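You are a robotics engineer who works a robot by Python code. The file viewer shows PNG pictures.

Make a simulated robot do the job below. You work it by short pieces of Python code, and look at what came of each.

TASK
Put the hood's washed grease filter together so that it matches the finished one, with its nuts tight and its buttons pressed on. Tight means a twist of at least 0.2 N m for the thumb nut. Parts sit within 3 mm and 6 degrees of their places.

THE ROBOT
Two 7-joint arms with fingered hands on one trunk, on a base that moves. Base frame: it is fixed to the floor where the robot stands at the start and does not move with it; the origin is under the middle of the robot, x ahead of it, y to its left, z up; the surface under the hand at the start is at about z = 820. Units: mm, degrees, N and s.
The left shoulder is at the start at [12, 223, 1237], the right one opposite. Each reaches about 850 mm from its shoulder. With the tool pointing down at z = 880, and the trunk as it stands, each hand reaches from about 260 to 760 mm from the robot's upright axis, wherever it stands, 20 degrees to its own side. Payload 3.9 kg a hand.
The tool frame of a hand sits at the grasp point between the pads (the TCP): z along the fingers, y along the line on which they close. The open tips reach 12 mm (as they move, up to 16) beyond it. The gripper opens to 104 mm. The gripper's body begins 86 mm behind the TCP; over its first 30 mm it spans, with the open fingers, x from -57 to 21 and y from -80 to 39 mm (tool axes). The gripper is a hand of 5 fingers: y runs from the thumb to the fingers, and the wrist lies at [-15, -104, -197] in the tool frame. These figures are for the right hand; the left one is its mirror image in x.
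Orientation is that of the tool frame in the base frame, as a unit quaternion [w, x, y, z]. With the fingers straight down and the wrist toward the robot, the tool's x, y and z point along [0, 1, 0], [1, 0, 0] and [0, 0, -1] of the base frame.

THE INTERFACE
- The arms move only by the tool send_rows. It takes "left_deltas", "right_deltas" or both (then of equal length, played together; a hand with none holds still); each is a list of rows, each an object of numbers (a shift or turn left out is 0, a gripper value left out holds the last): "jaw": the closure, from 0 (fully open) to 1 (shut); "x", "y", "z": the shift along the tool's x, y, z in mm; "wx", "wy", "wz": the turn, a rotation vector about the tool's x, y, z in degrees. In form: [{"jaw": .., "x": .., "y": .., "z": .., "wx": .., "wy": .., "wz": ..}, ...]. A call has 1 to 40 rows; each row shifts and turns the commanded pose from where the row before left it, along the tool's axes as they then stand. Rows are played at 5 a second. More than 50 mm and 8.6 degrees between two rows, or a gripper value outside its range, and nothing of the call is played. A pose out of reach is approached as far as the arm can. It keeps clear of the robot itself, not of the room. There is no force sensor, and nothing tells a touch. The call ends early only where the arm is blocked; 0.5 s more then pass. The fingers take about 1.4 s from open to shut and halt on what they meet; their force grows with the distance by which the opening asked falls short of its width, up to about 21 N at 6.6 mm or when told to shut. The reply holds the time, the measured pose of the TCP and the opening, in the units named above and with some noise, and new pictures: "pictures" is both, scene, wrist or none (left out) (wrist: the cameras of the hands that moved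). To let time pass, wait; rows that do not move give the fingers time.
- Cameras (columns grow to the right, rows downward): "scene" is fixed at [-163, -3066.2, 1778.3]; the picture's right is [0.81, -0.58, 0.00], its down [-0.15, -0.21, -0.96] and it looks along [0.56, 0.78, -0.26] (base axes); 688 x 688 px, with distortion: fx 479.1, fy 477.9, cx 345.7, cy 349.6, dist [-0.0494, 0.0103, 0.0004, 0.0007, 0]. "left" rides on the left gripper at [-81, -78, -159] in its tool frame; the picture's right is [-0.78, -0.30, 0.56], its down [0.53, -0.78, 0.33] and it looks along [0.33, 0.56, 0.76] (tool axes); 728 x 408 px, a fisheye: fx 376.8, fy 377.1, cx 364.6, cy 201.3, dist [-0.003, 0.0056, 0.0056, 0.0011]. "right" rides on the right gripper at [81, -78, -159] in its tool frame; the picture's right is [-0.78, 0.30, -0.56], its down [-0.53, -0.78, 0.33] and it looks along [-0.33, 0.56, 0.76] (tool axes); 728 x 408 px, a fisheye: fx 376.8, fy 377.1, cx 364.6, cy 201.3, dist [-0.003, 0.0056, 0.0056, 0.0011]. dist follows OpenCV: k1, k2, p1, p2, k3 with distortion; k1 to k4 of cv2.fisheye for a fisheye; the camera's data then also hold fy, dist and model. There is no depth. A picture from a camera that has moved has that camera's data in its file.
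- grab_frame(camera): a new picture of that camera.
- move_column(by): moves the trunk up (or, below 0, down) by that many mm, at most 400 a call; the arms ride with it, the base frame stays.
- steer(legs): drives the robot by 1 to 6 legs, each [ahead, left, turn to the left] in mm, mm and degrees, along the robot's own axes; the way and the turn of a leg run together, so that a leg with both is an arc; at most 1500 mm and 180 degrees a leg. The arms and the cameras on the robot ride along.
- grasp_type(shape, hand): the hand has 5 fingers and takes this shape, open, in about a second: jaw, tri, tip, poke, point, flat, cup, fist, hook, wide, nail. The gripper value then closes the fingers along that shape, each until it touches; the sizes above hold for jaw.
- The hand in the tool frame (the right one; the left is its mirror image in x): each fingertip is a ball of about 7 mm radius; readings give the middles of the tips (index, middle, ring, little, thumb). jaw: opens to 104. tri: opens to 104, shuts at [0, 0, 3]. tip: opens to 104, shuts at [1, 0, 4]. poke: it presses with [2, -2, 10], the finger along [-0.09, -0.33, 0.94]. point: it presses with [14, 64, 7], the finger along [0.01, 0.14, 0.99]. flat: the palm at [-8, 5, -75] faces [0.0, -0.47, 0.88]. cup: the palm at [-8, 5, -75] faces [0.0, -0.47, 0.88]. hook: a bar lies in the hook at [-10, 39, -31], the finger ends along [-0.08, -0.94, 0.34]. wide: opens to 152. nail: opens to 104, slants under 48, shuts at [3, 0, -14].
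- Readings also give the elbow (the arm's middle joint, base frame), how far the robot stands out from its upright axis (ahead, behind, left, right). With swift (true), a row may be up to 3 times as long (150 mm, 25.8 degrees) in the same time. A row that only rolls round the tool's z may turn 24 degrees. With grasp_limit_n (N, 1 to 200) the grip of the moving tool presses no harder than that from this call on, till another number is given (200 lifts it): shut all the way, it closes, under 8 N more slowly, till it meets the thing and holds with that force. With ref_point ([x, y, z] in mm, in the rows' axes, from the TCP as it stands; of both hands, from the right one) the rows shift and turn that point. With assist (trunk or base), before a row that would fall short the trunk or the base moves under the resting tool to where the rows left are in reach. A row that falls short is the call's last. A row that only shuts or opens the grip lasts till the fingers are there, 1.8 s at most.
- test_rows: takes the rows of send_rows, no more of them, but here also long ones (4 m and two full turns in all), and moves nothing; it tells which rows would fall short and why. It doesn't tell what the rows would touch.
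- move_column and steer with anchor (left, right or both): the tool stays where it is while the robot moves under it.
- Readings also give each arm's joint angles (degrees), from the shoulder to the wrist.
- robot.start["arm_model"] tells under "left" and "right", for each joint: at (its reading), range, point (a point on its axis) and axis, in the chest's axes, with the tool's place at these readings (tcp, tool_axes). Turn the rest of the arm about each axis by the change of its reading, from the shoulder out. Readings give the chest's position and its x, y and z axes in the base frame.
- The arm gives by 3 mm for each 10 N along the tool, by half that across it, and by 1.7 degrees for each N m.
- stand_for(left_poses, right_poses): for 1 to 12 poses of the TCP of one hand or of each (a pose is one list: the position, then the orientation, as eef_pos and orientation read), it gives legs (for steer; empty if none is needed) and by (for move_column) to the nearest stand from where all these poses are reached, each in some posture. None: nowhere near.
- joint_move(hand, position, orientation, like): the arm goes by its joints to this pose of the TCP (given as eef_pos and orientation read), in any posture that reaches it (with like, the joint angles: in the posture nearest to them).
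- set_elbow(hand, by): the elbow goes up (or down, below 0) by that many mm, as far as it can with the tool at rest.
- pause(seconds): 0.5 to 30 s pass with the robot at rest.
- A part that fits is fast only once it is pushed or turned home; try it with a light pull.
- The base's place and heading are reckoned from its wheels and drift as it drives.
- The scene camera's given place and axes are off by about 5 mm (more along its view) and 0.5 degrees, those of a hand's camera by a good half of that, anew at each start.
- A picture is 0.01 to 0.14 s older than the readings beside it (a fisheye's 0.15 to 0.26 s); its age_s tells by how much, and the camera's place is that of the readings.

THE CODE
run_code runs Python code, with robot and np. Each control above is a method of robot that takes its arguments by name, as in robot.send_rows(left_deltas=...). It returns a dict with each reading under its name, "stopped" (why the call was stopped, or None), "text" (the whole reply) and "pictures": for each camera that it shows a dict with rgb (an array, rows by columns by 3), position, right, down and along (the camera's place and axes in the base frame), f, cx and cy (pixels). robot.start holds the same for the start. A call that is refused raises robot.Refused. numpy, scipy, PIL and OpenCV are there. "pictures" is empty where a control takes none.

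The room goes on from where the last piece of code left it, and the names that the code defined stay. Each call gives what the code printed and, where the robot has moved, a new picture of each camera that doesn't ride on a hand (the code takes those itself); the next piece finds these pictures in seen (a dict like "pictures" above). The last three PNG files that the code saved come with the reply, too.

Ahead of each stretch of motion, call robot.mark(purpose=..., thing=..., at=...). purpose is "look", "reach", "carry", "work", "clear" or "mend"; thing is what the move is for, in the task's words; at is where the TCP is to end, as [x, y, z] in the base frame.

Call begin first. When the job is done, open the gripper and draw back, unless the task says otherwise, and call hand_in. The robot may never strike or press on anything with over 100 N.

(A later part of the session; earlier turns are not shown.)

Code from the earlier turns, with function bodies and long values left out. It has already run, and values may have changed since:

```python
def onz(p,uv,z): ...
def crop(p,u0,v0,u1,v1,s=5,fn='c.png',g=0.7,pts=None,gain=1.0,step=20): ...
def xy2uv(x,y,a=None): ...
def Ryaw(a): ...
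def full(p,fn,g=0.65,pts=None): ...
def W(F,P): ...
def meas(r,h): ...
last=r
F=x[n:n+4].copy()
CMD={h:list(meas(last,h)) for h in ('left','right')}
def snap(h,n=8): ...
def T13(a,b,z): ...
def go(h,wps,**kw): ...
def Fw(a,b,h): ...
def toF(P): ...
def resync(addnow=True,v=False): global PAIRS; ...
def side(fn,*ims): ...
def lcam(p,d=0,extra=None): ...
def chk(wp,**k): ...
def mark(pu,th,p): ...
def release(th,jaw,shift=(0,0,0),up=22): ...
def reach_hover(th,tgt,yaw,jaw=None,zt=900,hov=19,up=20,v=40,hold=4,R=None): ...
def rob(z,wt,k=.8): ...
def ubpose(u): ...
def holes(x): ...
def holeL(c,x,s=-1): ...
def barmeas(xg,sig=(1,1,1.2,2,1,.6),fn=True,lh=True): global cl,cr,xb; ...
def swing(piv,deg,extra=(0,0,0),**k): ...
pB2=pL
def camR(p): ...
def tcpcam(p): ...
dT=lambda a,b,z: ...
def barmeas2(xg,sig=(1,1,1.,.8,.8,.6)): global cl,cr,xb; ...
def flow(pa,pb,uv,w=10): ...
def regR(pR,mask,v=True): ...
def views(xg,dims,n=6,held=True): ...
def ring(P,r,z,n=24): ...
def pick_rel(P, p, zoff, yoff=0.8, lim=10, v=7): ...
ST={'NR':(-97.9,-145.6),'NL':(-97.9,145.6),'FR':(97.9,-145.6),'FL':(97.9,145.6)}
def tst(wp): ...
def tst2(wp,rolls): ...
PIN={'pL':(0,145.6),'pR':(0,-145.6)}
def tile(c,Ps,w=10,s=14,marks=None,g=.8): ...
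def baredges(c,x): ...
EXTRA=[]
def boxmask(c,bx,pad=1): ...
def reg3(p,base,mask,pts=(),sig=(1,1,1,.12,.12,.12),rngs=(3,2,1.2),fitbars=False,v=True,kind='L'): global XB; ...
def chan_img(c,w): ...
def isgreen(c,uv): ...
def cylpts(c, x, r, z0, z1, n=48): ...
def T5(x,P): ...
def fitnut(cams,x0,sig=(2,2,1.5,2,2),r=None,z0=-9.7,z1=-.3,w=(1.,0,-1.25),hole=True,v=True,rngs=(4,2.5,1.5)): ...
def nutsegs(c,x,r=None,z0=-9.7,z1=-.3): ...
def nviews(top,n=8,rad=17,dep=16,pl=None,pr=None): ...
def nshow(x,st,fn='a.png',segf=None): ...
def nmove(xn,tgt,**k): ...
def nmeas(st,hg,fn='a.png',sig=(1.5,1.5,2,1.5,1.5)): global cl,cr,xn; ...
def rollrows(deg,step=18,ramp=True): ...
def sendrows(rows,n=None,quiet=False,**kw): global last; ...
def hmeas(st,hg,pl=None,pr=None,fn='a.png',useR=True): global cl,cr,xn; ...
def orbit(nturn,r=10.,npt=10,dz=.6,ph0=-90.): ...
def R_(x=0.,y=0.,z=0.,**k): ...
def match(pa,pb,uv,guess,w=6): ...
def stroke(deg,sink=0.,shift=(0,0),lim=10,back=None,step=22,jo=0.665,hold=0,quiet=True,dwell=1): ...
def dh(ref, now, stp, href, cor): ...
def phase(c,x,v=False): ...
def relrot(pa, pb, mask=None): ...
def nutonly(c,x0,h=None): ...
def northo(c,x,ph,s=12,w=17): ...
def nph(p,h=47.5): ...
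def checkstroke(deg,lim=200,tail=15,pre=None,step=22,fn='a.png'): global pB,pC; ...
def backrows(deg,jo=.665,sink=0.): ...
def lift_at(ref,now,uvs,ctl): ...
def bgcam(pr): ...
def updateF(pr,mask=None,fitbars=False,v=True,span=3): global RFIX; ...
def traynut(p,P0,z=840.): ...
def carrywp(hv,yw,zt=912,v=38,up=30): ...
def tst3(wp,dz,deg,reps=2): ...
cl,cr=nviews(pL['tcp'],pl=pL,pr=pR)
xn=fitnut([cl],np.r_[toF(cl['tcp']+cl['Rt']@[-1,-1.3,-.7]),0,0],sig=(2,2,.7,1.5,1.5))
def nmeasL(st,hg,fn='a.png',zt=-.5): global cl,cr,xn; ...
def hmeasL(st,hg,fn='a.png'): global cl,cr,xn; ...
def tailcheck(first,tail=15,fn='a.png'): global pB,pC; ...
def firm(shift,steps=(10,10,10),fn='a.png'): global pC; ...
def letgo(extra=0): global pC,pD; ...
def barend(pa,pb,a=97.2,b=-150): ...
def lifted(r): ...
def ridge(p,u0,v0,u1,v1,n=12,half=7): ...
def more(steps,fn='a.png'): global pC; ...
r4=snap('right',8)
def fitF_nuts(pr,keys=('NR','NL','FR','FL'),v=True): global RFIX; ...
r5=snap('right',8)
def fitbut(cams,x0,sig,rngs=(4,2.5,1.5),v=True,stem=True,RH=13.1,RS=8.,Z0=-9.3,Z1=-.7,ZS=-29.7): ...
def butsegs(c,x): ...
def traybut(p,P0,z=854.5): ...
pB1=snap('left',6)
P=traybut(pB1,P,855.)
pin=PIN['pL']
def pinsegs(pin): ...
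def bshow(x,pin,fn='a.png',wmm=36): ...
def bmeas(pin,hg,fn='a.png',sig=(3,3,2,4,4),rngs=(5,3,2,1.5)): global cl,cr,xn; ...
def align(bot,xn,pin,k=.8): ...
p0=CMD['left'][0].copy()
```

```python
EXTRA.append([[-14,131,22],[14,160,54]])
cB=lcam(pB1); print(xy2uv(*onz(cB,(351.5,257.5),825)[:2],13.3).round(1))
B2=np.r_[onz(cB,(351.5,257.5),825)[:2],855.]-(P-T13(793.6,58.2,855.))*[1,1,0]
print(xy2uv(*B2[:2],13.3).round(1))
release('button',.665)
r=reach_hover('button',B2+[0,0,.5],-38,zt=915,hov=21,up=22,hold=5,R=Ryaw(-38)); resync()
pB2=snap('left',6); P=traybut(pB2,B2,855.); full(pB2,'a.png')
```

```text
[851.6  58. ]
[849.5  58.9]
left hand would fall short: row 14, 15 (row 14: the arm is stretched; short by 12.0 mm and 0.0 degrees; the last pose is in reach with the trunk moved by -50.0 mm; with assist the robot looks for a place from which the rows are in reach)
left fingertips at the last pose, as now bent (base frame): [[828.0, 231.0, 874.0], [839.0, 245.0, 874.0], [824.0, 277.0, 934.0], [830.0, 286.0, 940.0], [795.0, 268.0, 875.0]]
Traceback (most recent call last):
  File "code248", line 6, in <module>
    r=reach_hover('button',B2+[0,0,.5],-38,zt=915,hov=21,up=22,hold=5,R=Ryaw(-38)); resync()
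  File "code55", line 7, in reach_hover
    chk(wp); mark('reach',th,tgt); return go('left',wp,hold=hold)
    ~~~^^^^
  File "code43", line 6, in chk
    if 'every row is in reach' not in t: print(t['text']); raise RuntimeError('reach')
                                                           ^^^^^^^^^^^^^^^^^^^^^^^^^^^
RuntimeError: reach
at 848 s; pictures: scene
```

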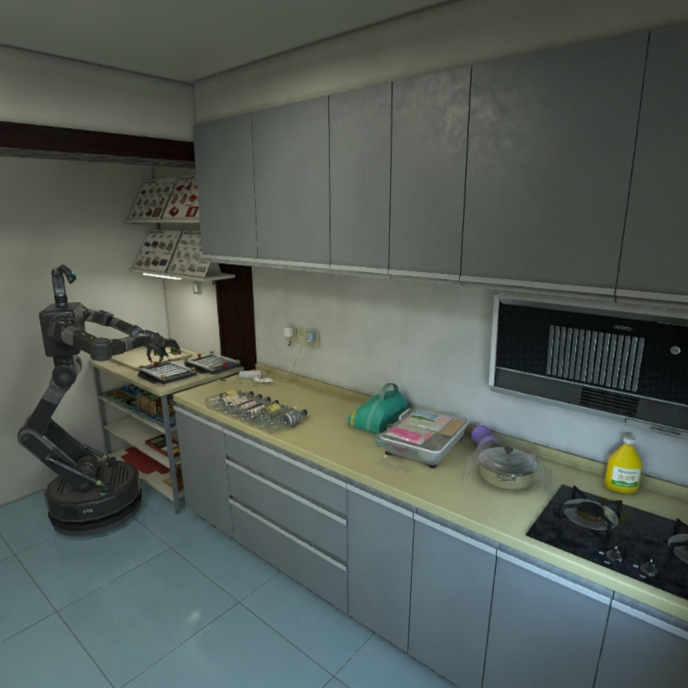

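```python
r=reach_hover('button',B2+[0,0,.5],-5,zt=915,hov=21,up=22,hold=5,R=Ryaw(-5)); resync()
pB2=snap('left',6); P=traybut(pB2,B2,855.); full(pB2,'a.png')
```

```text
t 852.3 left pos [814.6 253.7 877.1] yaw -5.35 err [1.4 0.9 0.6] [ 0.16 -0.01 -0.35] gap 33.2 stop None
   tips [[-8.8, 23.8, 3.7], [9.6, 24.4, 4.3], [0.2, -25.2, 2.6]] q [59.4, 54.7, -63.0, 45.9, 77.1, -41.6, -0.8] elb [416.7, 282.0, 1138.2]
button [270.73 336.49  33.21   0.    -0.  ] sd [0.11 0.1  0.01 0.01 0.01] [('L', 31, 0.08, 0.14), ('L', 15, 0.15, 0.15)]
[845.8  58.6] in tool [-1.8 -5.3 21.8]
at 852 s; pictures: scene, b.png, a.png
```

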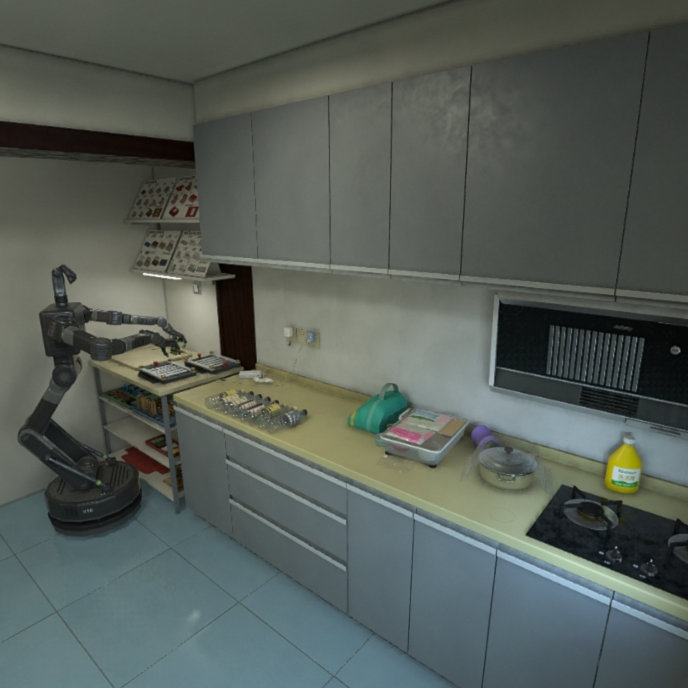

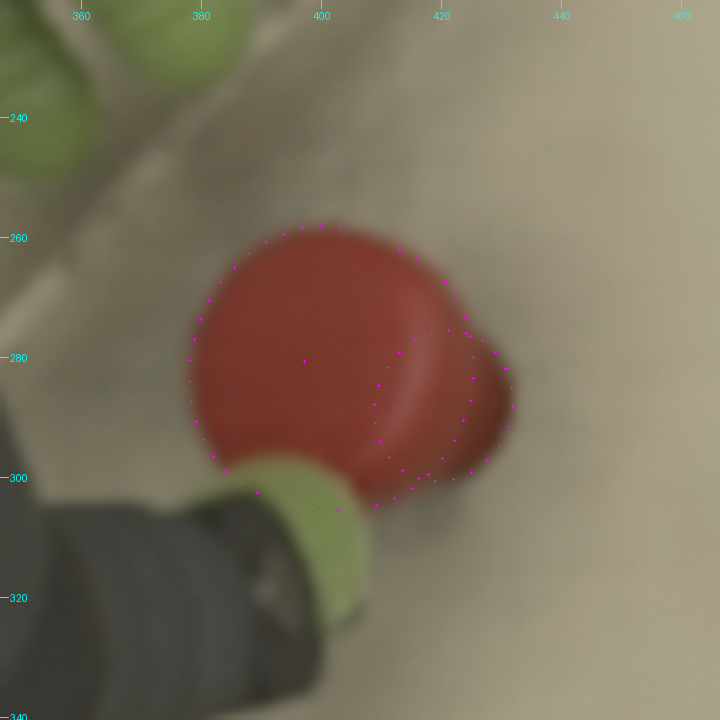

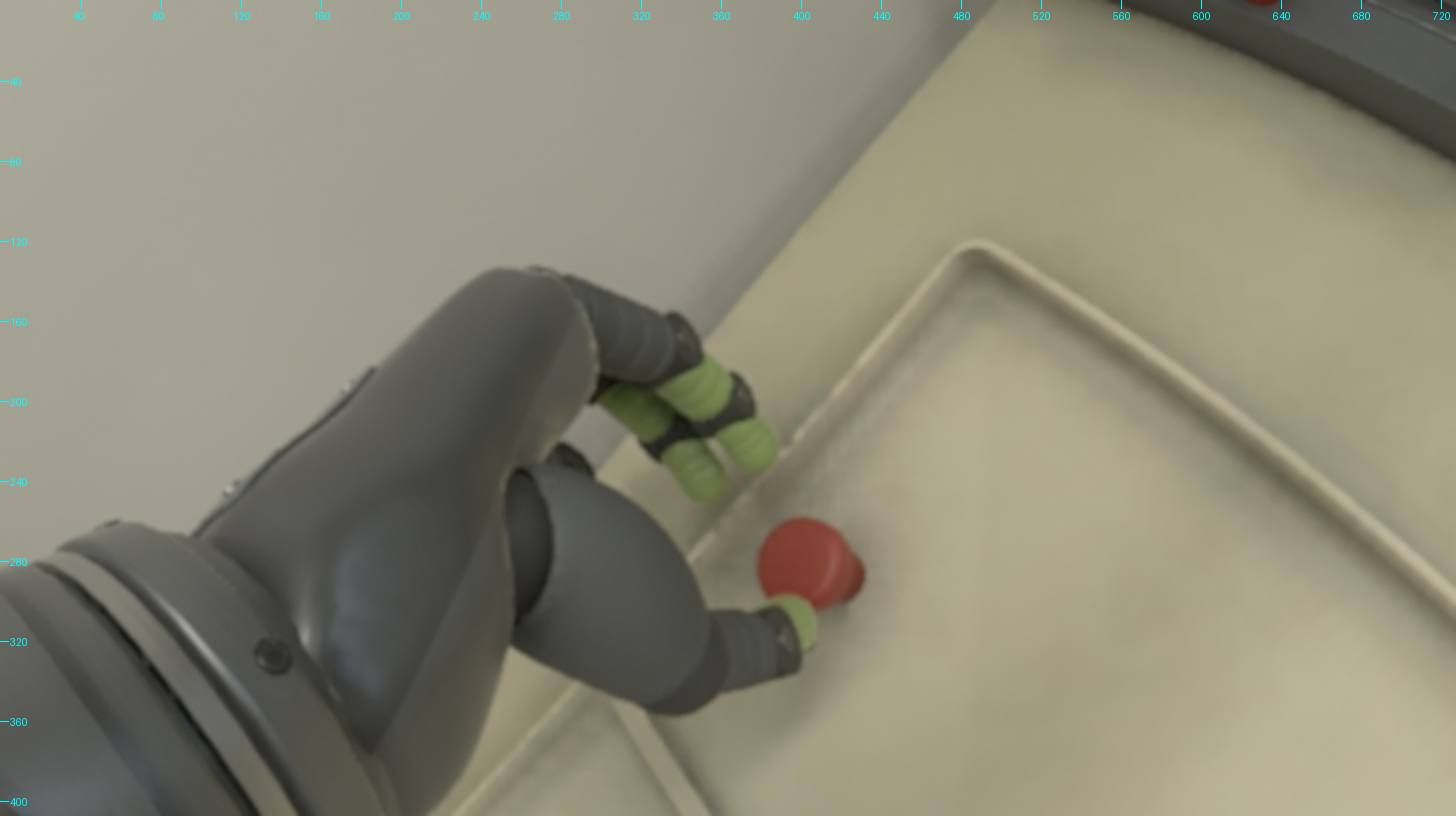

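```python
pick_rel(P,pB2,-1.0,yoff=-1.2)
p=snap('left',4); P2=traybut(p,P,855.)
if last['left_finger_gap']<17 or last['left_finger_gap']>24: raise RuntimeError('grip?')
pin=PIN['pR']; wp=carrywp(Fw(*pin,88),-55,zt=918); chk(wp); mark('carry','button',Fw(*pin,53))
go('left',wp,hold=5); resync()
BT_=np.array([0,-1.2,-.3]); bot=bmeas(pin,88)
```

```text
t 853.9 left pos [809.4 249.4 855. ] yaw -5.35 err [ 0.4 -2.   1.2] [ 0.16  0.01 -0.35] gap 33.2 stop None
   tips [[-8.8, 23.8, 3.7], [9.6, 24.4, 4.3], [0.2, -25.2, 2.6]] q [57.0, 53.7, -62.7, 44.8, 77.4, -39.1, -1.2] elb [411.9, 278.4, 1130.8]
t 855.0 left pos [809.4 249.8 855.4] yaw -5.35 err [ 0.4 -1.6  1.6] [ 0.16  0.01 -0.35] gap 20.0 stop None
   tips [[-8.5, 17.5, 4.3], [8.6, 18.0, 4.6], [0.6, -17.6, 2.2]] q [57.1, 53.7, -62.7, 44.9, 77.4, -39.2, -1.2] elb [411.9, 278.4, 1130.8]
button [270.01 336.47  33.21   0.    -0.  ] sd [0.13 0.1  0.01 0.01 0.01] [('L', 31, 0.16, 0.24), ('L', 15, 0.55, 0.55)]
[845.1  58.6] in tool [ 0.  -1.4 -0.8]
t 861.1 left pos [ 638.5 -274.1  909.9] yaw -55.09 err [ 0.1 -0.   0.1] [ 0.14 -0.07 -0.09] gap 19.0 stop None
   tips [[-9.6, 15.5, 3.9], [8.6, 18.0, 4.6], [0.6, -17.6, 2.2]] q [66.3, 21.4, -76.0, 79.0, 55.2, -54.9, 19.8] elb [474.8, 102.5, 1114.1]
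reg3 L [-0.7  -1.66 -1.31  0.06 -0.07  0.08] (148, np.float64(0.32), [])
reg3 R [ 0.72  0.46 -0.73 -0.02  0.01  0.03] (628, np.float64(0.14), [])
button [   2.28 -146.21   89.96   -0.95    1.3 ] sd [0.41 0.23 0.39 0.66 0.76] [('L', 24, -0.34, 0.37), ('L', 15, 0.12, 0.18), ('R', 20, -0.07, 0.15), ('R', 25, -0.42, 0.42)]
top [ 2.28 -0.61] 89.96 bottom [ 1.6 -1.1] 59.98 tcp [   1.25 -146.72   90.33] in tool [ 1.15 -0.06  0.37] err [ 0.1 -0.   0. ]
at 861 s; pictures: scene, b.png, a.png
```

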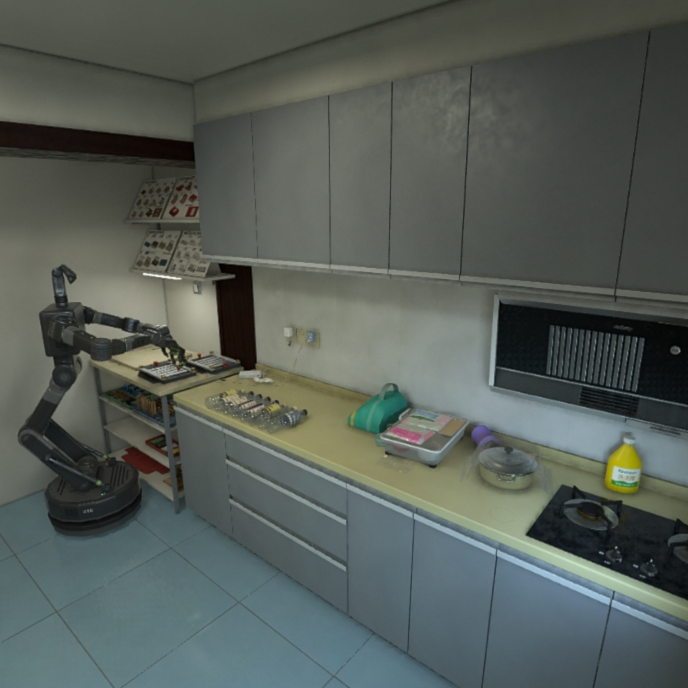

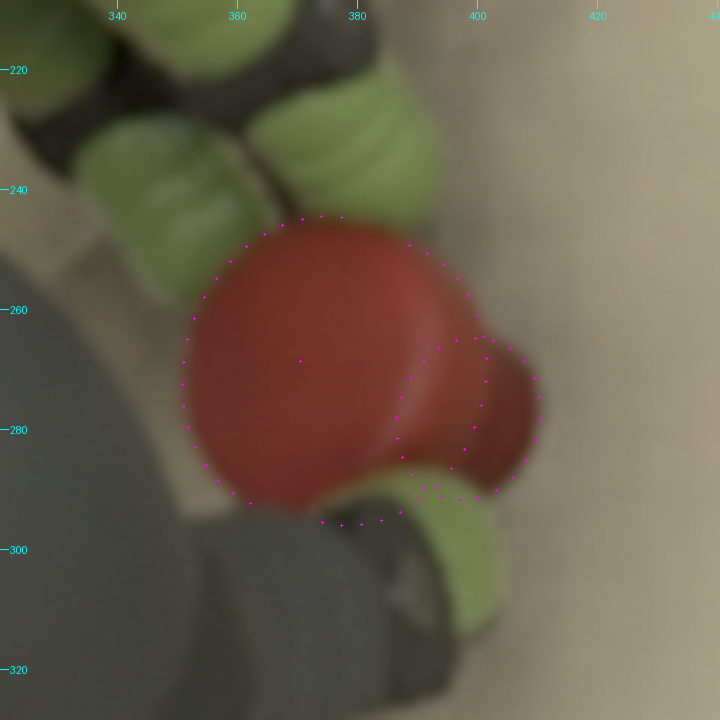

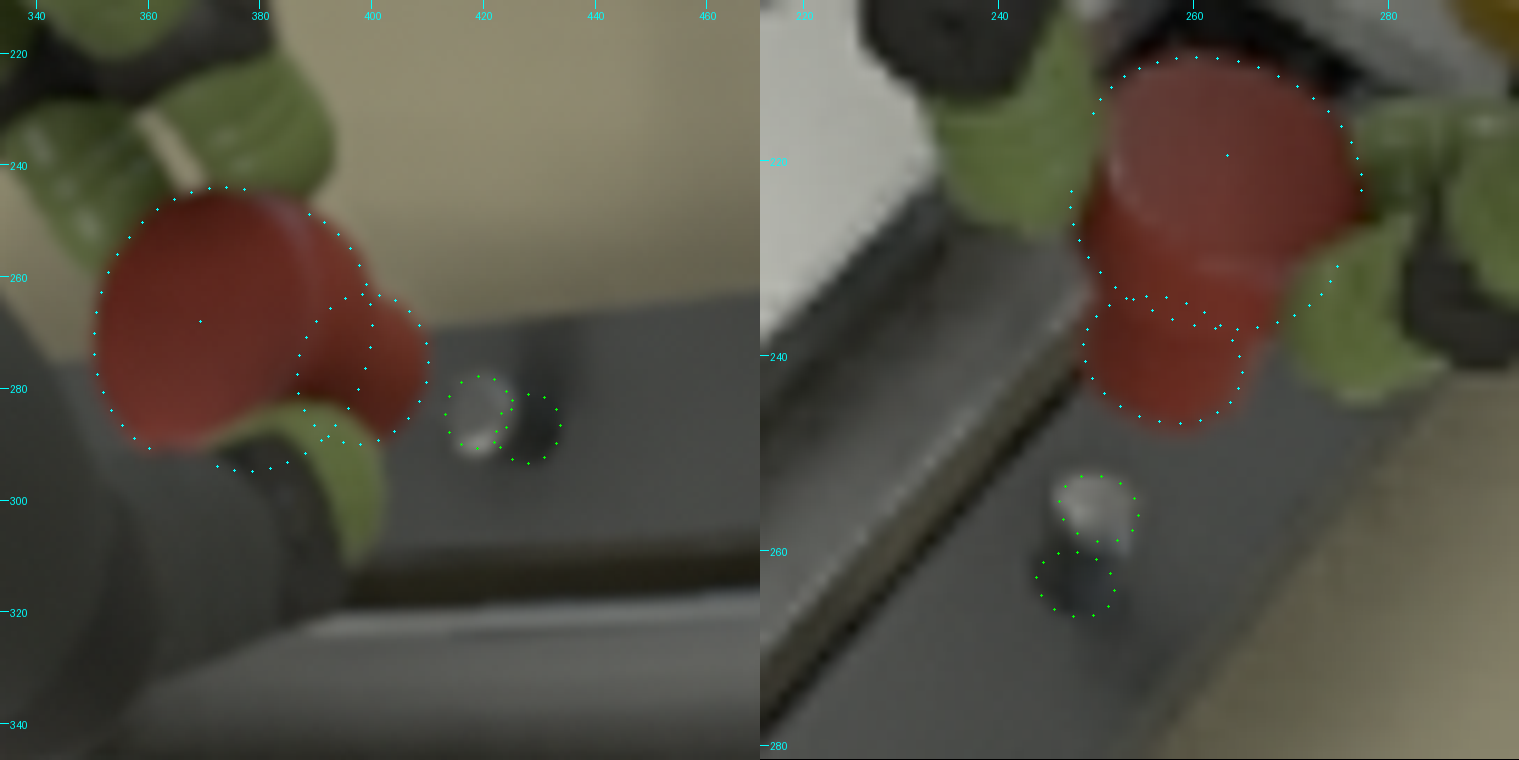

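```python
BT_=cl['Rt'].T@(W(F,xn[:3])-cl['tcp'])
p1,R1=align(bot,xn,pin,k=.7)
go('left',[dict(p=p1+[0,0,-7],R=R1,v=5),dict(p=p1+[0,0,38-bot[2]],R=R1,v=5)],blend=.4,hold=4)
bot=bmeas(pin,68)
```

```text
t 863.4 left pos [ 635.1 -273.3  887.2] yaw -54.98 err [-1.1  0.5 -0.7] [-0.04  0.17  0.03] gap 18.9 stop None
   tips [[-9.6, 15.5, 3.9], [8.6, 18.0, 4.6], [0.6, -17.6, 2.2]] q [64.4, 20.8, -76.8, 78.1, 52.9, -53.4, 20.2] elb [468.4, 100.8, 1106.7]
reg3 L [-1.64 -0.93 -0.24  0.07 -0.1   0.13] (144, np.float64(0.26), [])
reg3 R [ 0.68  0.52 -0.6  -0.02 -0.    0.03] (532, np.float64(0.15), [])
button [   0.45 -144.14   66.68   -0.76    2.16] sd [0.46 0.22 0.45 0.69 0.82] [('L', 24, -0.04, 0.19), ('L', 16, -0.05, 0.19), ('R', 21, -0.21, 0.25), ('R', 23, -0.2, 0.25)]
top [0.45 1.46] 66.68 bottom [-0.68  1.06] 36.7 tcp [  -0.91 -144.5    67.25] in tool [1.38 0.22 0.59] err [-1.1  0.5 -0.7]
at 863 s; pictures: scene, a.png
```

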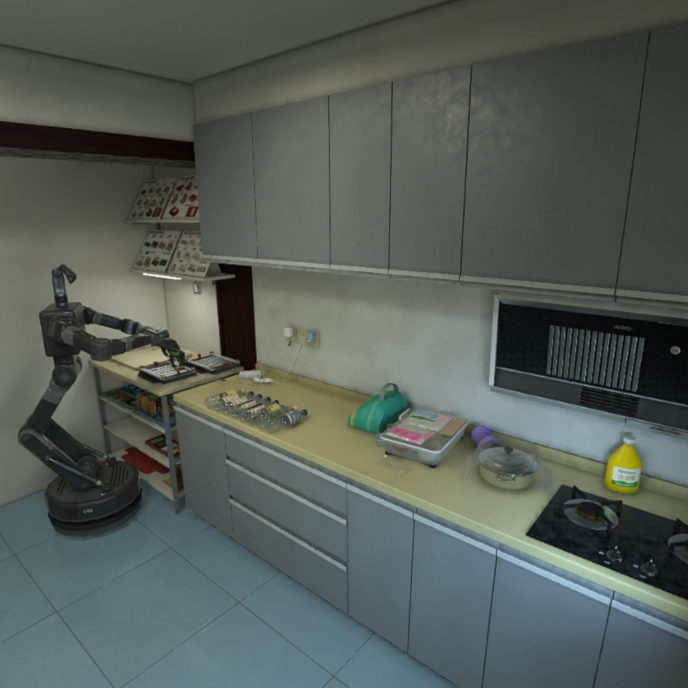

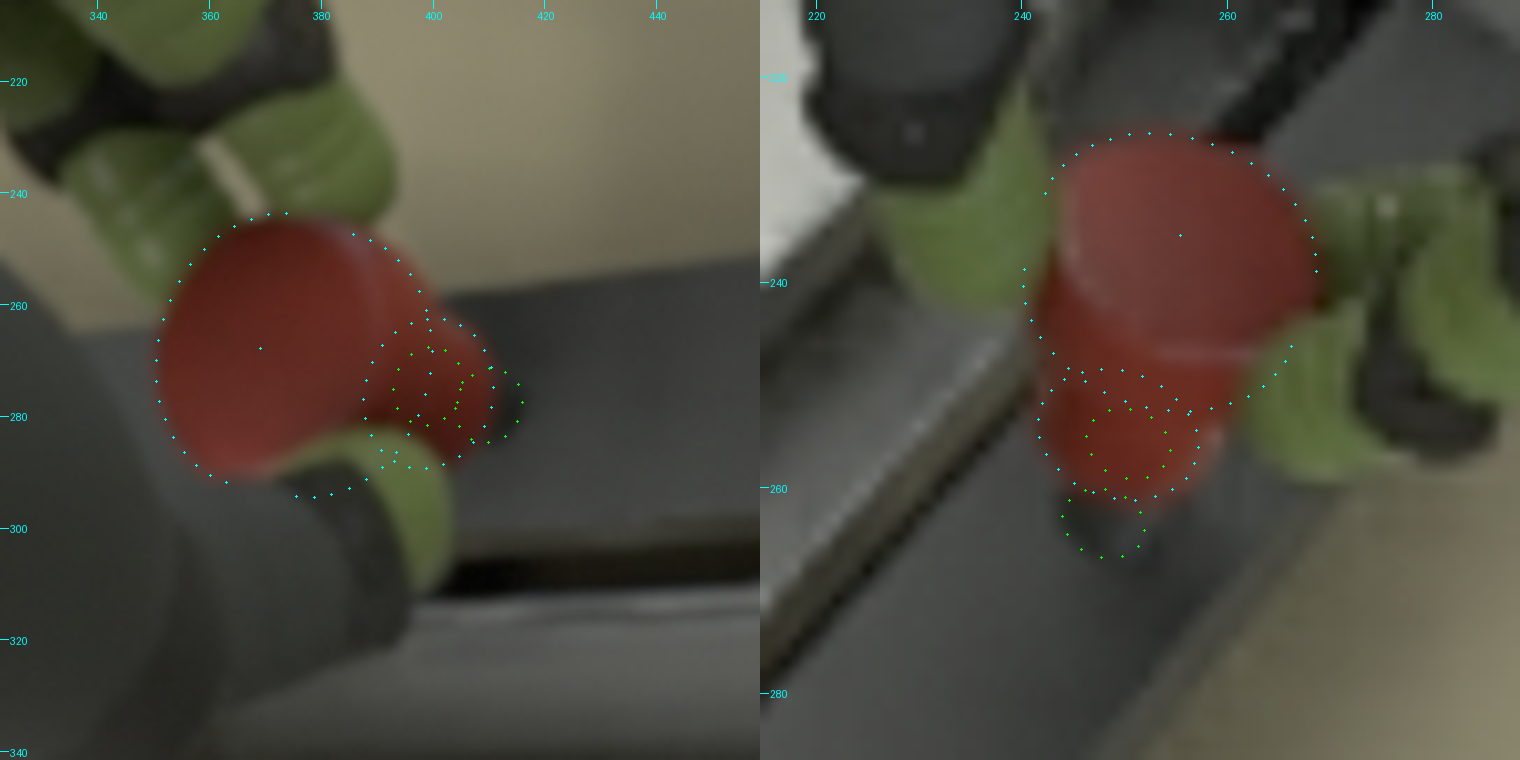

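```python
p0=CMD['left'][0].copy(); d=Fw(.3,-.8,0)-Fw(0,0,0)
go('left',[dict(p=p0+d+[0,0,-.3],t=1),dict(p=p0+d+[0,0,-7.5],v=3)],blend=.3,hold=4)
bot=bmeas(pin,60)
```

```text
t 865.0 left pos [ 636.2 -273.7  880.2] yaw -55.08 err [-0.4  0.8 -0.2] [ 0.07  0.21 -0.08] gap 17.7 stop None
   tips [[-9.6, 15.5, 3.9], [8.6, 18.0, 4.6], [-0.2, -18.1, 3.1]] q [63.9, 20.4, -76.9, 77.0, 52.6, -52.6, 19.8] elb [468.6, 98.5, 1103.2]
reg3 L [-1.53  0.07  0.54  0.05 -0.11  0.14] (152, np.float64(0.3), [])
reg3 R [ 0.65  0.54 -0.57 -0.01 -0.    0.03] (515, np.float64(0.16), [])
button [   0.7  -144.48   58.92   -2.23    3.58] sd [0.47 0.22 0.44 0.69 0.86] [('L', 24, -0.21, 0.35), ('L', 17, -0.08, 0.27), ('R', 21, -0.08, 0.17), ('R', 23, -0.23, 0.23)]
top [0.7  1.12] 58.92 bottom [-1.17 -0.04] 29.0 tcp [  -0.56 -144.93   59.87] in tool [1.32 0.09 0.97] err [-0.4  0.8 -0.2]
at 865 s; pictures: scene, a.png
```

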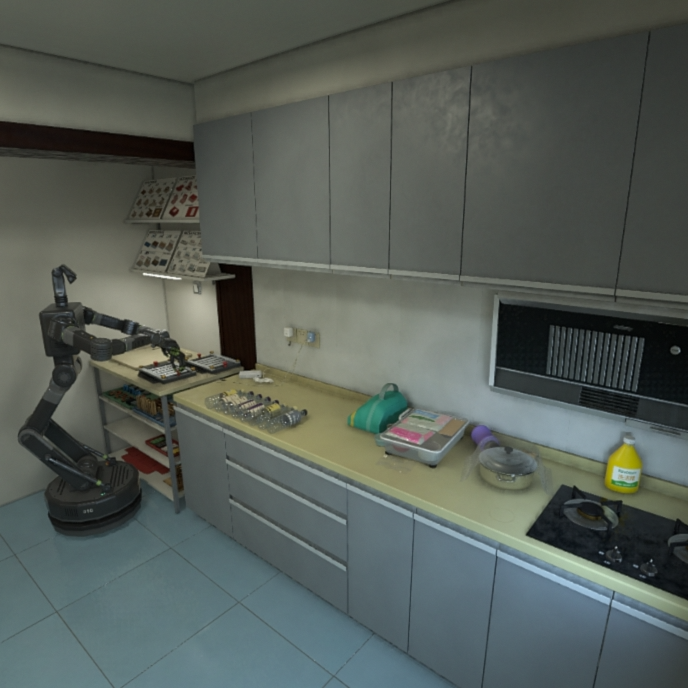

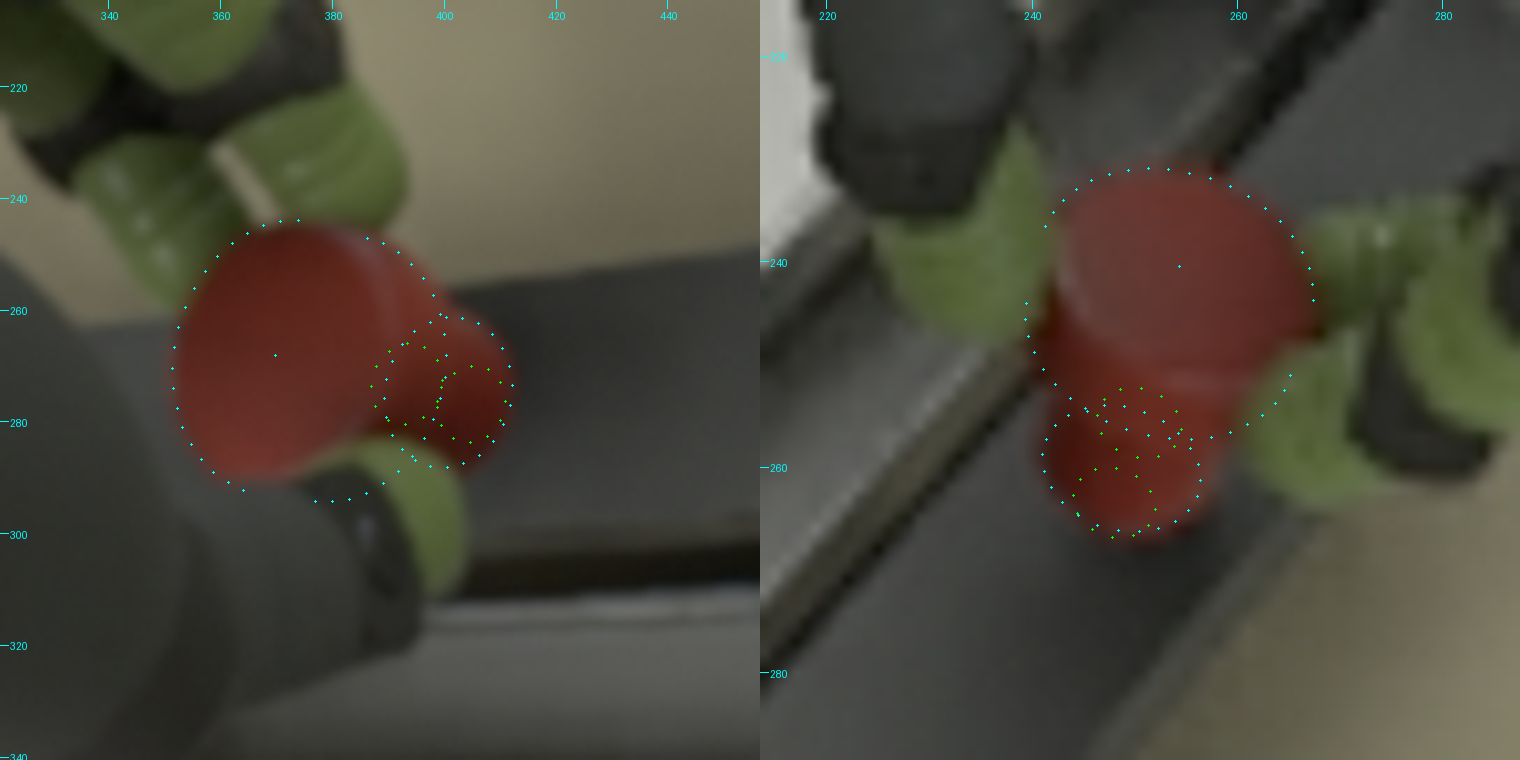

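```python
BT_=cl['Rt'].T@(W(F,xn[:3])-cl['tcp'])
p0=CMD['left'][0].copy(); d=Fw(-.9,-.9,0)-Fw(0,0,0); mark('work','button',p0+[0,0,-8])
go('left',[dict(p=p0+d+[0,0,-2],v=3),dict(p=p0+d+[0,0,-10.5],v=3)],blend=.3,hold=0)
go('left',[dict(p=p0+d+[0,0,-17],v=2.5,jaw=1.0)],blend=0,hold=4,grasp_limit_n=200)
bot=bmeas(pin,52)
```

```text
t 866.5 left pos [ 636.  -275.6  872.8] yaw -55.09 err [ 0.1 -0.1  2.9] [-0.04 -0.19 -0.08] gap 19.0 stop None
   tips [[-9.7, 15.4, 2.7], [8.9, 17.0, 3.2], [-0.2, -18.1, 3.1]] q [63.2, 19.8, -77.1, 76.0, 51.7, -51.7, 19.7] elb [466.7, 93.2, 1098.1]
t 868.1 left pos [ 635.1 -275.3  871.9] yaw -55.09 err [-0.8  0.2  8.5] [-0.04 -0.19 -0.08] gap 19.0 stop None
   tips [[-9.3, 14.7, 2.5], [10.6, 16.0, 3.4], [-0.7, -17.4, 2.9]] q [63.0, 19.6, -77.1, 75.6, 51.5, -51.4, 19.6] elb [464.1, 92.6, 1099.5]
reg3 L [-1.09 -0.14 -0.59  0.05 -0.07  0.15] (139, np.float64(0.29), [])
reg3 R [-0.24  0.26 -1.14 -0.01 -0.06  0.03] (524, np.float64(0.17), [])
button [   0.22 -145.33   52.57   -1.56    2.21] sd [0.5  0.23 0.47 0.7  0.88] [('L', 22, -0.18, 0.35), ('L', 15, -0.19, 0.24), ('R', 19, 0.04, 0.07), ('R', 22, -0.1, 0.1)]
top [0.22 0.27] 52.57 bottom [-0.94 -0.55] 22.6 tcp [  -1.6  -146.41   51.47] in tool [ 2.13 -0.26 -1.04] err [-0.8  0.2  8.5]
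at 868 s; pictures: scene, a.png
```

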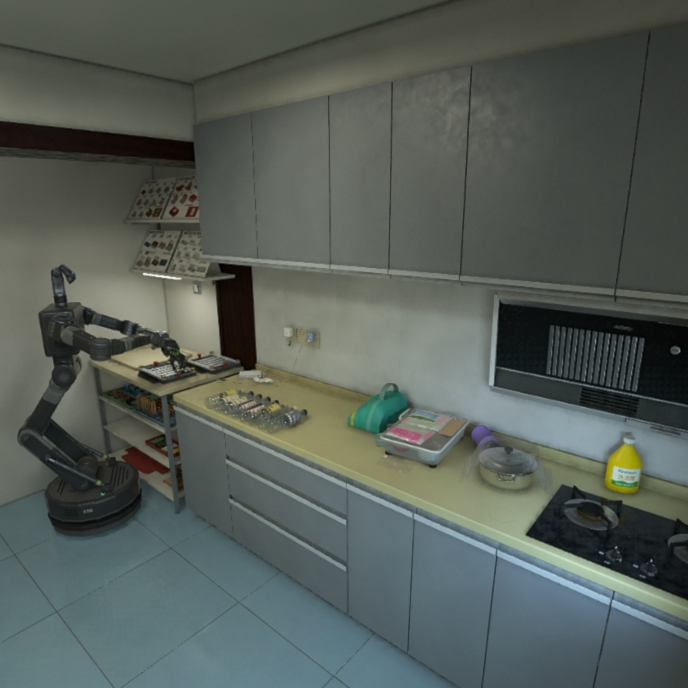

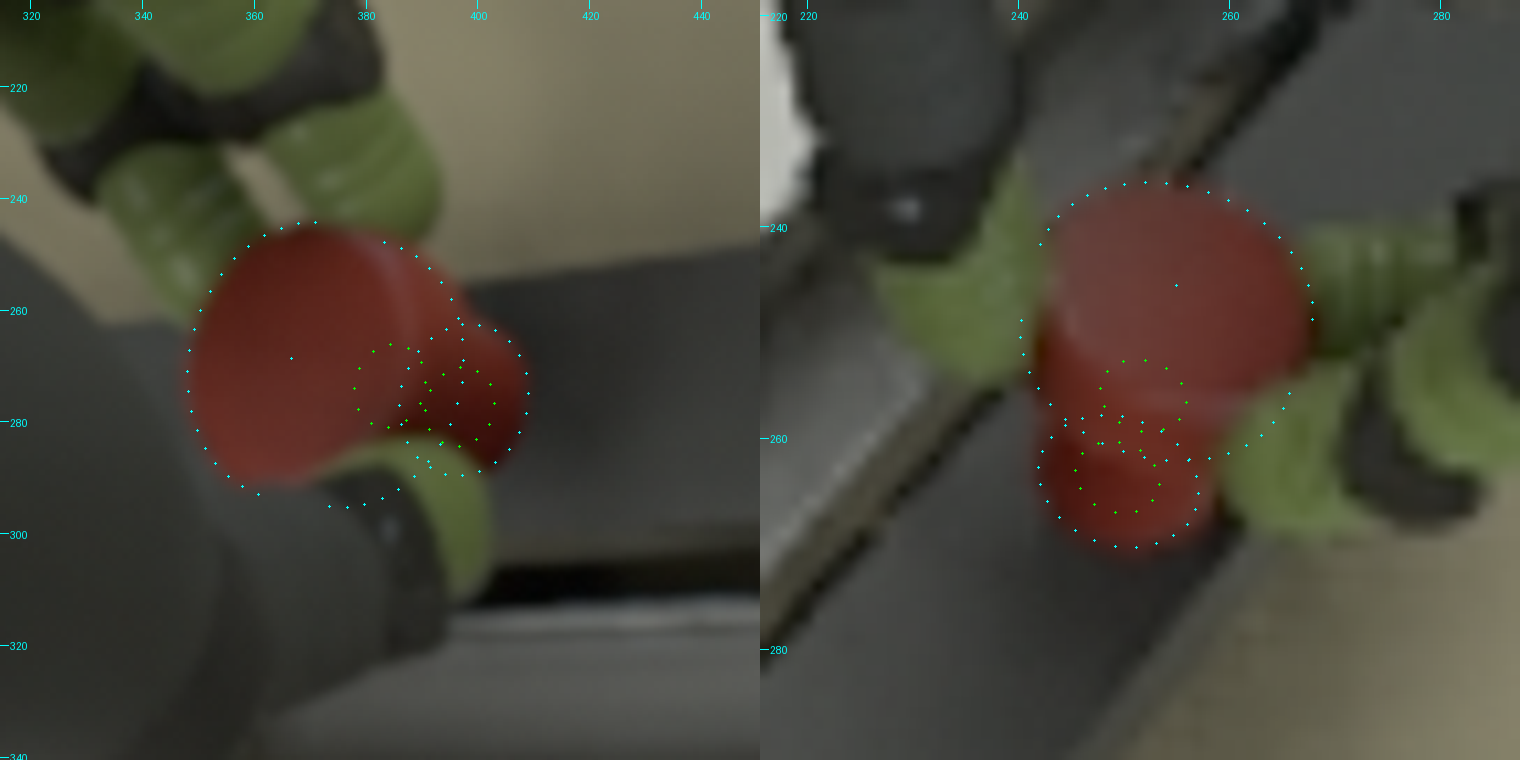

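```python
p0=CMD['left'][0].copy()
go('left',[dict(p=p0+[0,0,8.5],v=4,jaw=1.0),dict(p=p0+[0,0,13.5],v=2)],blend=0,hold=4,grasp_limit_n=5)
bot=bmeas(pin,53,sig=(3,3,4,4,4))
```

```text
t 870.0 left pos [ 634.8 -274.4  875.3] yaw -55.08 err [-1.1  1.1 -1.6] [ 0.36  0.06 -0.08] gap 18.2 stop None
   tips [[-9.7, 16.2, 4.4], [8.9, 17.0, 4.3], [0.2, -18.0, 3.3]] q [63.3, 20.0, -76.9, 76.7, 51.5, -52.5, 20.0] elb [464.9, 96.2, 1096.8]
reg3 L [-1.47 -0.45  0.43  0.03 -0.08  0.07] (143, np.float64(0.26), [])
reg3 R [ 0.74  0.53 -0.58 -0.01  0.    0.03] (521, np.float64(0.17), [])
button [  -0.16 -144.98   52.98   -2.13    2.37] sd [0.47 0.22 0.46 0.68 0.81] [('L', 25, -0.07, 0.26), ('L', 16, -0.1, 0.2), ('R', 21, -0.19, 0.2), ('R', 23, -0.2, 0.2)]
top [-0.16  0.62] 52.98 bottom [-1.4  -0.49] 23.02 tcp [  -1.45 -145.7    54.41] in tool [ 1.44 -0.14  1.47] err [-1.1  1.1 -1.6]
at 870 s; pictures: scene, a.png
```

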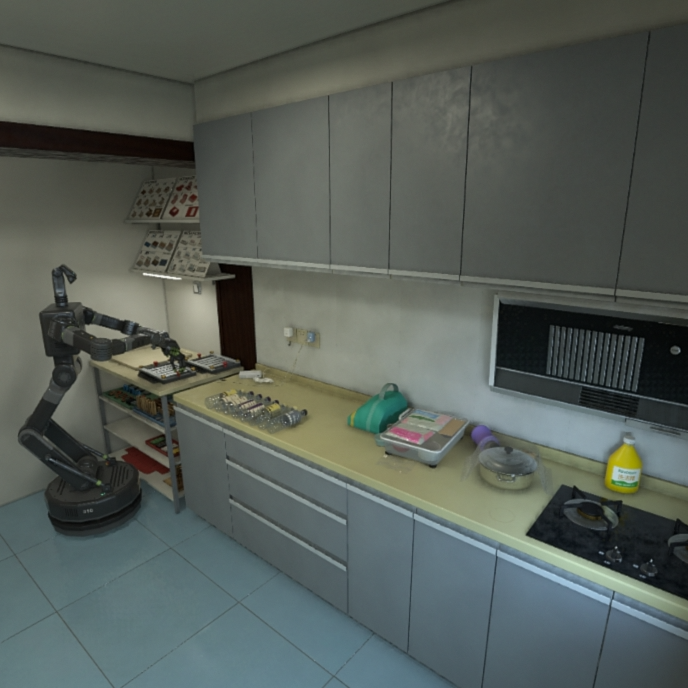

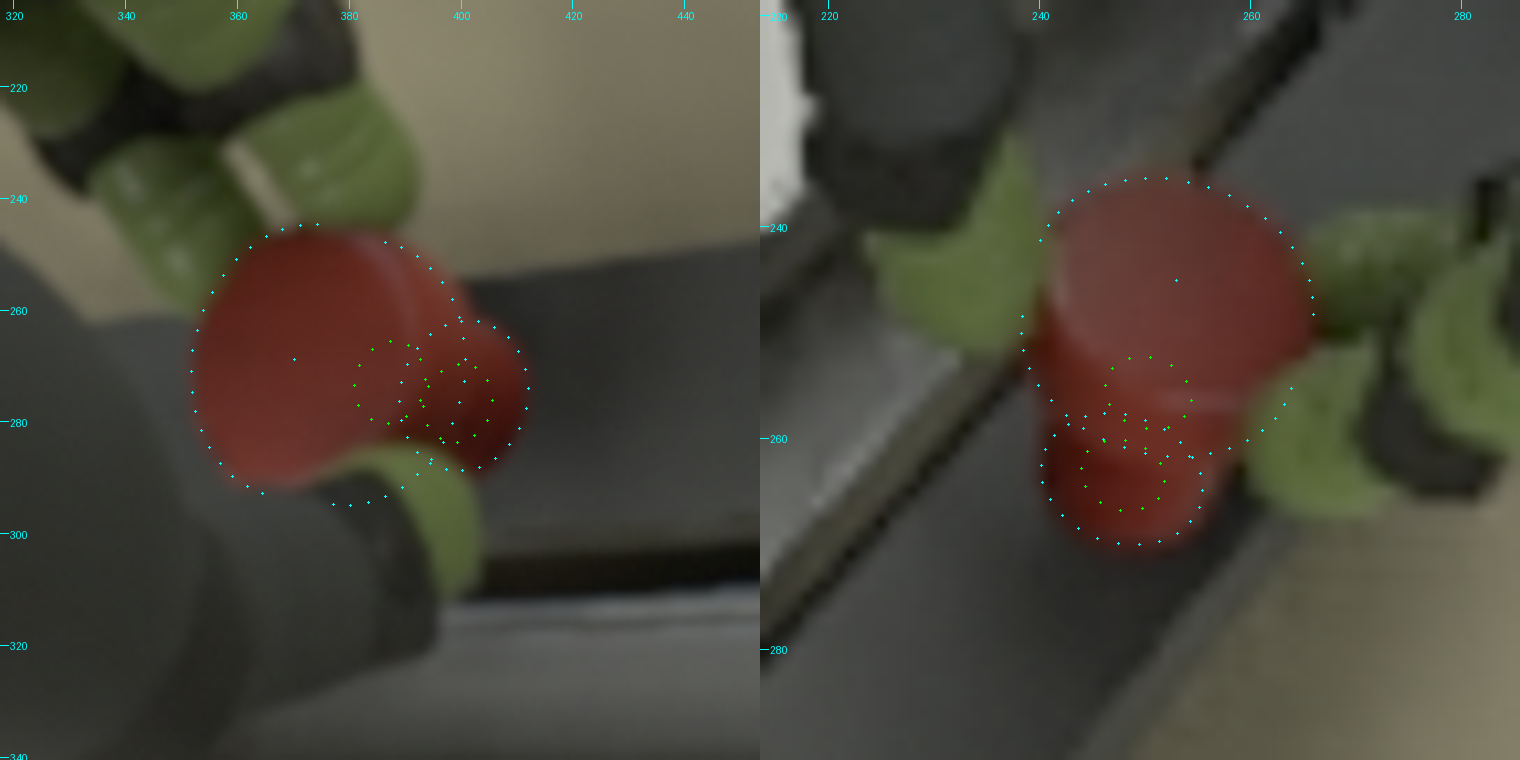

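```python
EXTRA.append([[-14,-160,22],[14,-131,54]])
full(cl,'a.png')
x=fitnut([cl],np.r_[ST['NR'],46.6,0,0],sig=(2,2,.01,.01,.01),rngs=(6,4,2.5,1.5),hole=False); print('NR phase L now',phase(cl,x),'(23.9 at release)')
for nm,pp in (('r4',r4),('r5',r5),('now',cr)):
    c,z,n=bgcam(pp) if nm!='now' else (cr,0,0); c['kind']='R'
    for k in ('NR','FR'):
        x=fitnut([c],np.r_[ST[k],46.6,0,0],sig=(2,2,.01,.01,.01),rngs=(3,2,1.5),hole=False,v=False); print(nm,k,x[:2].round(1),phase(c,x))
side('b.png',*[crop(pp,170,298,216,344,10,None,.8) for pp in (r4,r5,cr)])
```

```text
nut [ -97.74 -146.05   46.6    -0.     -0.  ] sd [0.11 0.1  0.01 0.01 0.01] [('L', 47, 0.02, 0.43)] []
NR phase L now (23.5, 0.25) (23.9 at release)
r4 NR [ -97.7 -145.2] (24.9, 0.08)
r4 FR [  99.  -144.8] (6.9, 0.01)
r5 NR [ -97.9 -145.3] (25.4, 0.06)
r5 FR [  98.9 -144.9] (9.1, 0.01)
now NR [ -97.7 -145.1] (23.1, 0.07)
now FR [  97.9 -145.6] (0.0, 0.0)
at 870 s; pictures: a.png, b.png
```

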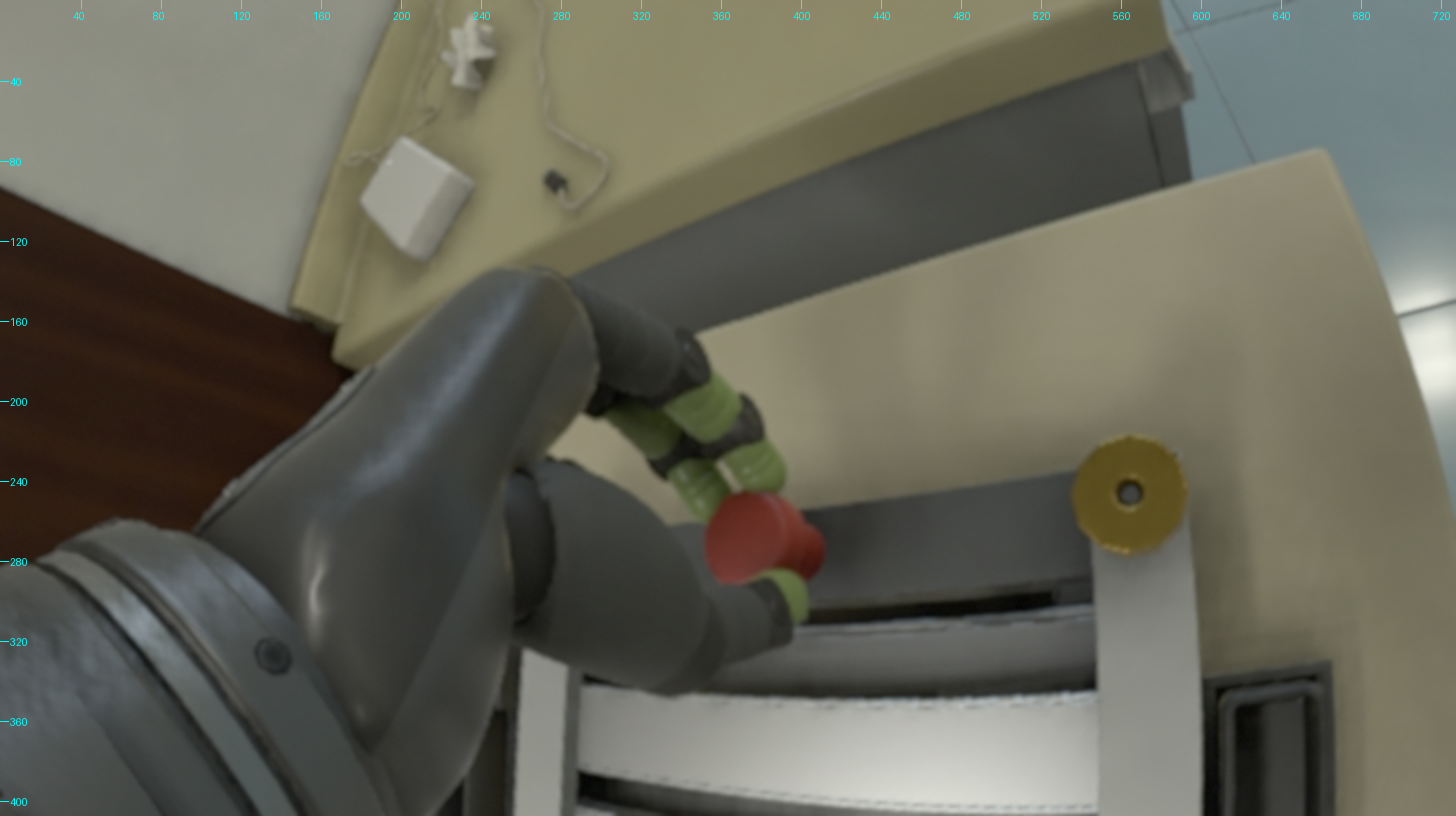

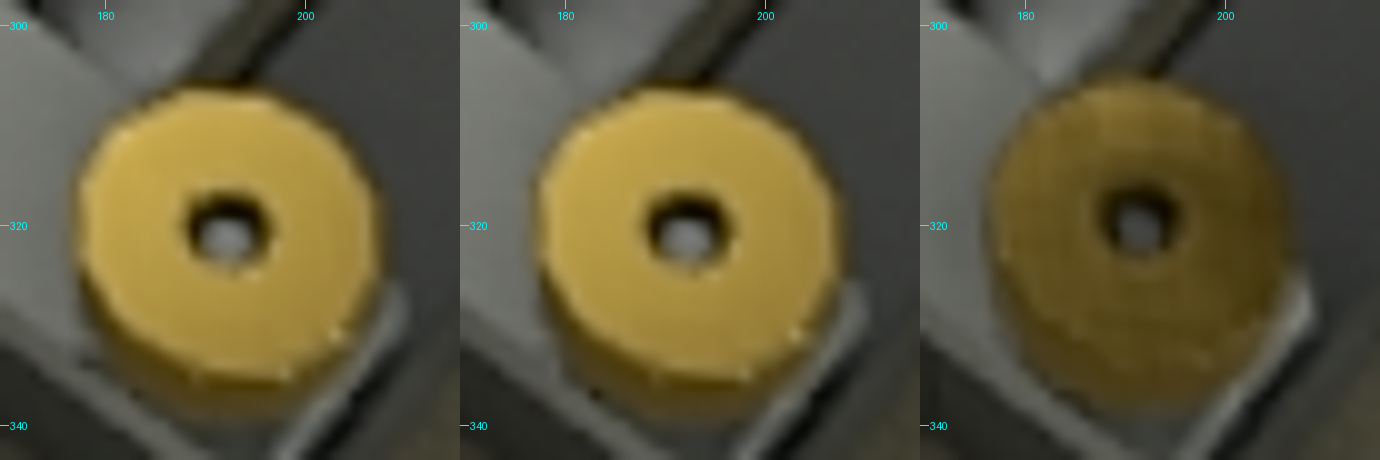

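```python
release('button',.665)
st=ST['FR']
r=reach_hover('thumb nut',Fw(*st,47.3),0,zt=897,hov=18,up=20,hold=4,R=Ryaw(0)); resync()
it=hmeasL(st,46.6); print(toF(meas(last,'left')[0]).round(1))
```

```text
t 875.1 left pos [ 733.6 -255.3  886.4] yaw -0.00 err [-0.8 -0.4 -0.7] [ 0.16 -0.16  0.  ] gap 35.7 stop None
   tips [[-9.2, 24.0, 3.7], [8.9, 24.0, 4.1], [0.2, -25.9, 2.8]] q [66.8, 6.2, -73.0, 53.4, 28.8, -70.3, 67.7] elb [462.6, 17.4, 1112.2]
reg3 L [-1.97 -1.18 -0.1   0.05 -0.08  0.06] (78, np.float64(0.19), [])
reg3 R [ 0.85  0.5  -0.8  -0.03  0.01  0.04] (738, np.float64(0.16), [])
nut [  97.96 -145.64   47.85   -0.01   -0.01] sd [0.32 0.23 0.63 0.3  0.3 ] [('L', 44, -0.04, 0.16)] []
off [ 0.06 -0.04] h 47.85 hR 47.98 tcp [  99.4  -144.71   66.54] in tool [-1.27 -1.29 18.67] err [-0.8 -0.3 -0.6] phase (14.5, 0.19)
[  97.  -145.8   64.6]
at 875 s; pictures: scene, a.png
```

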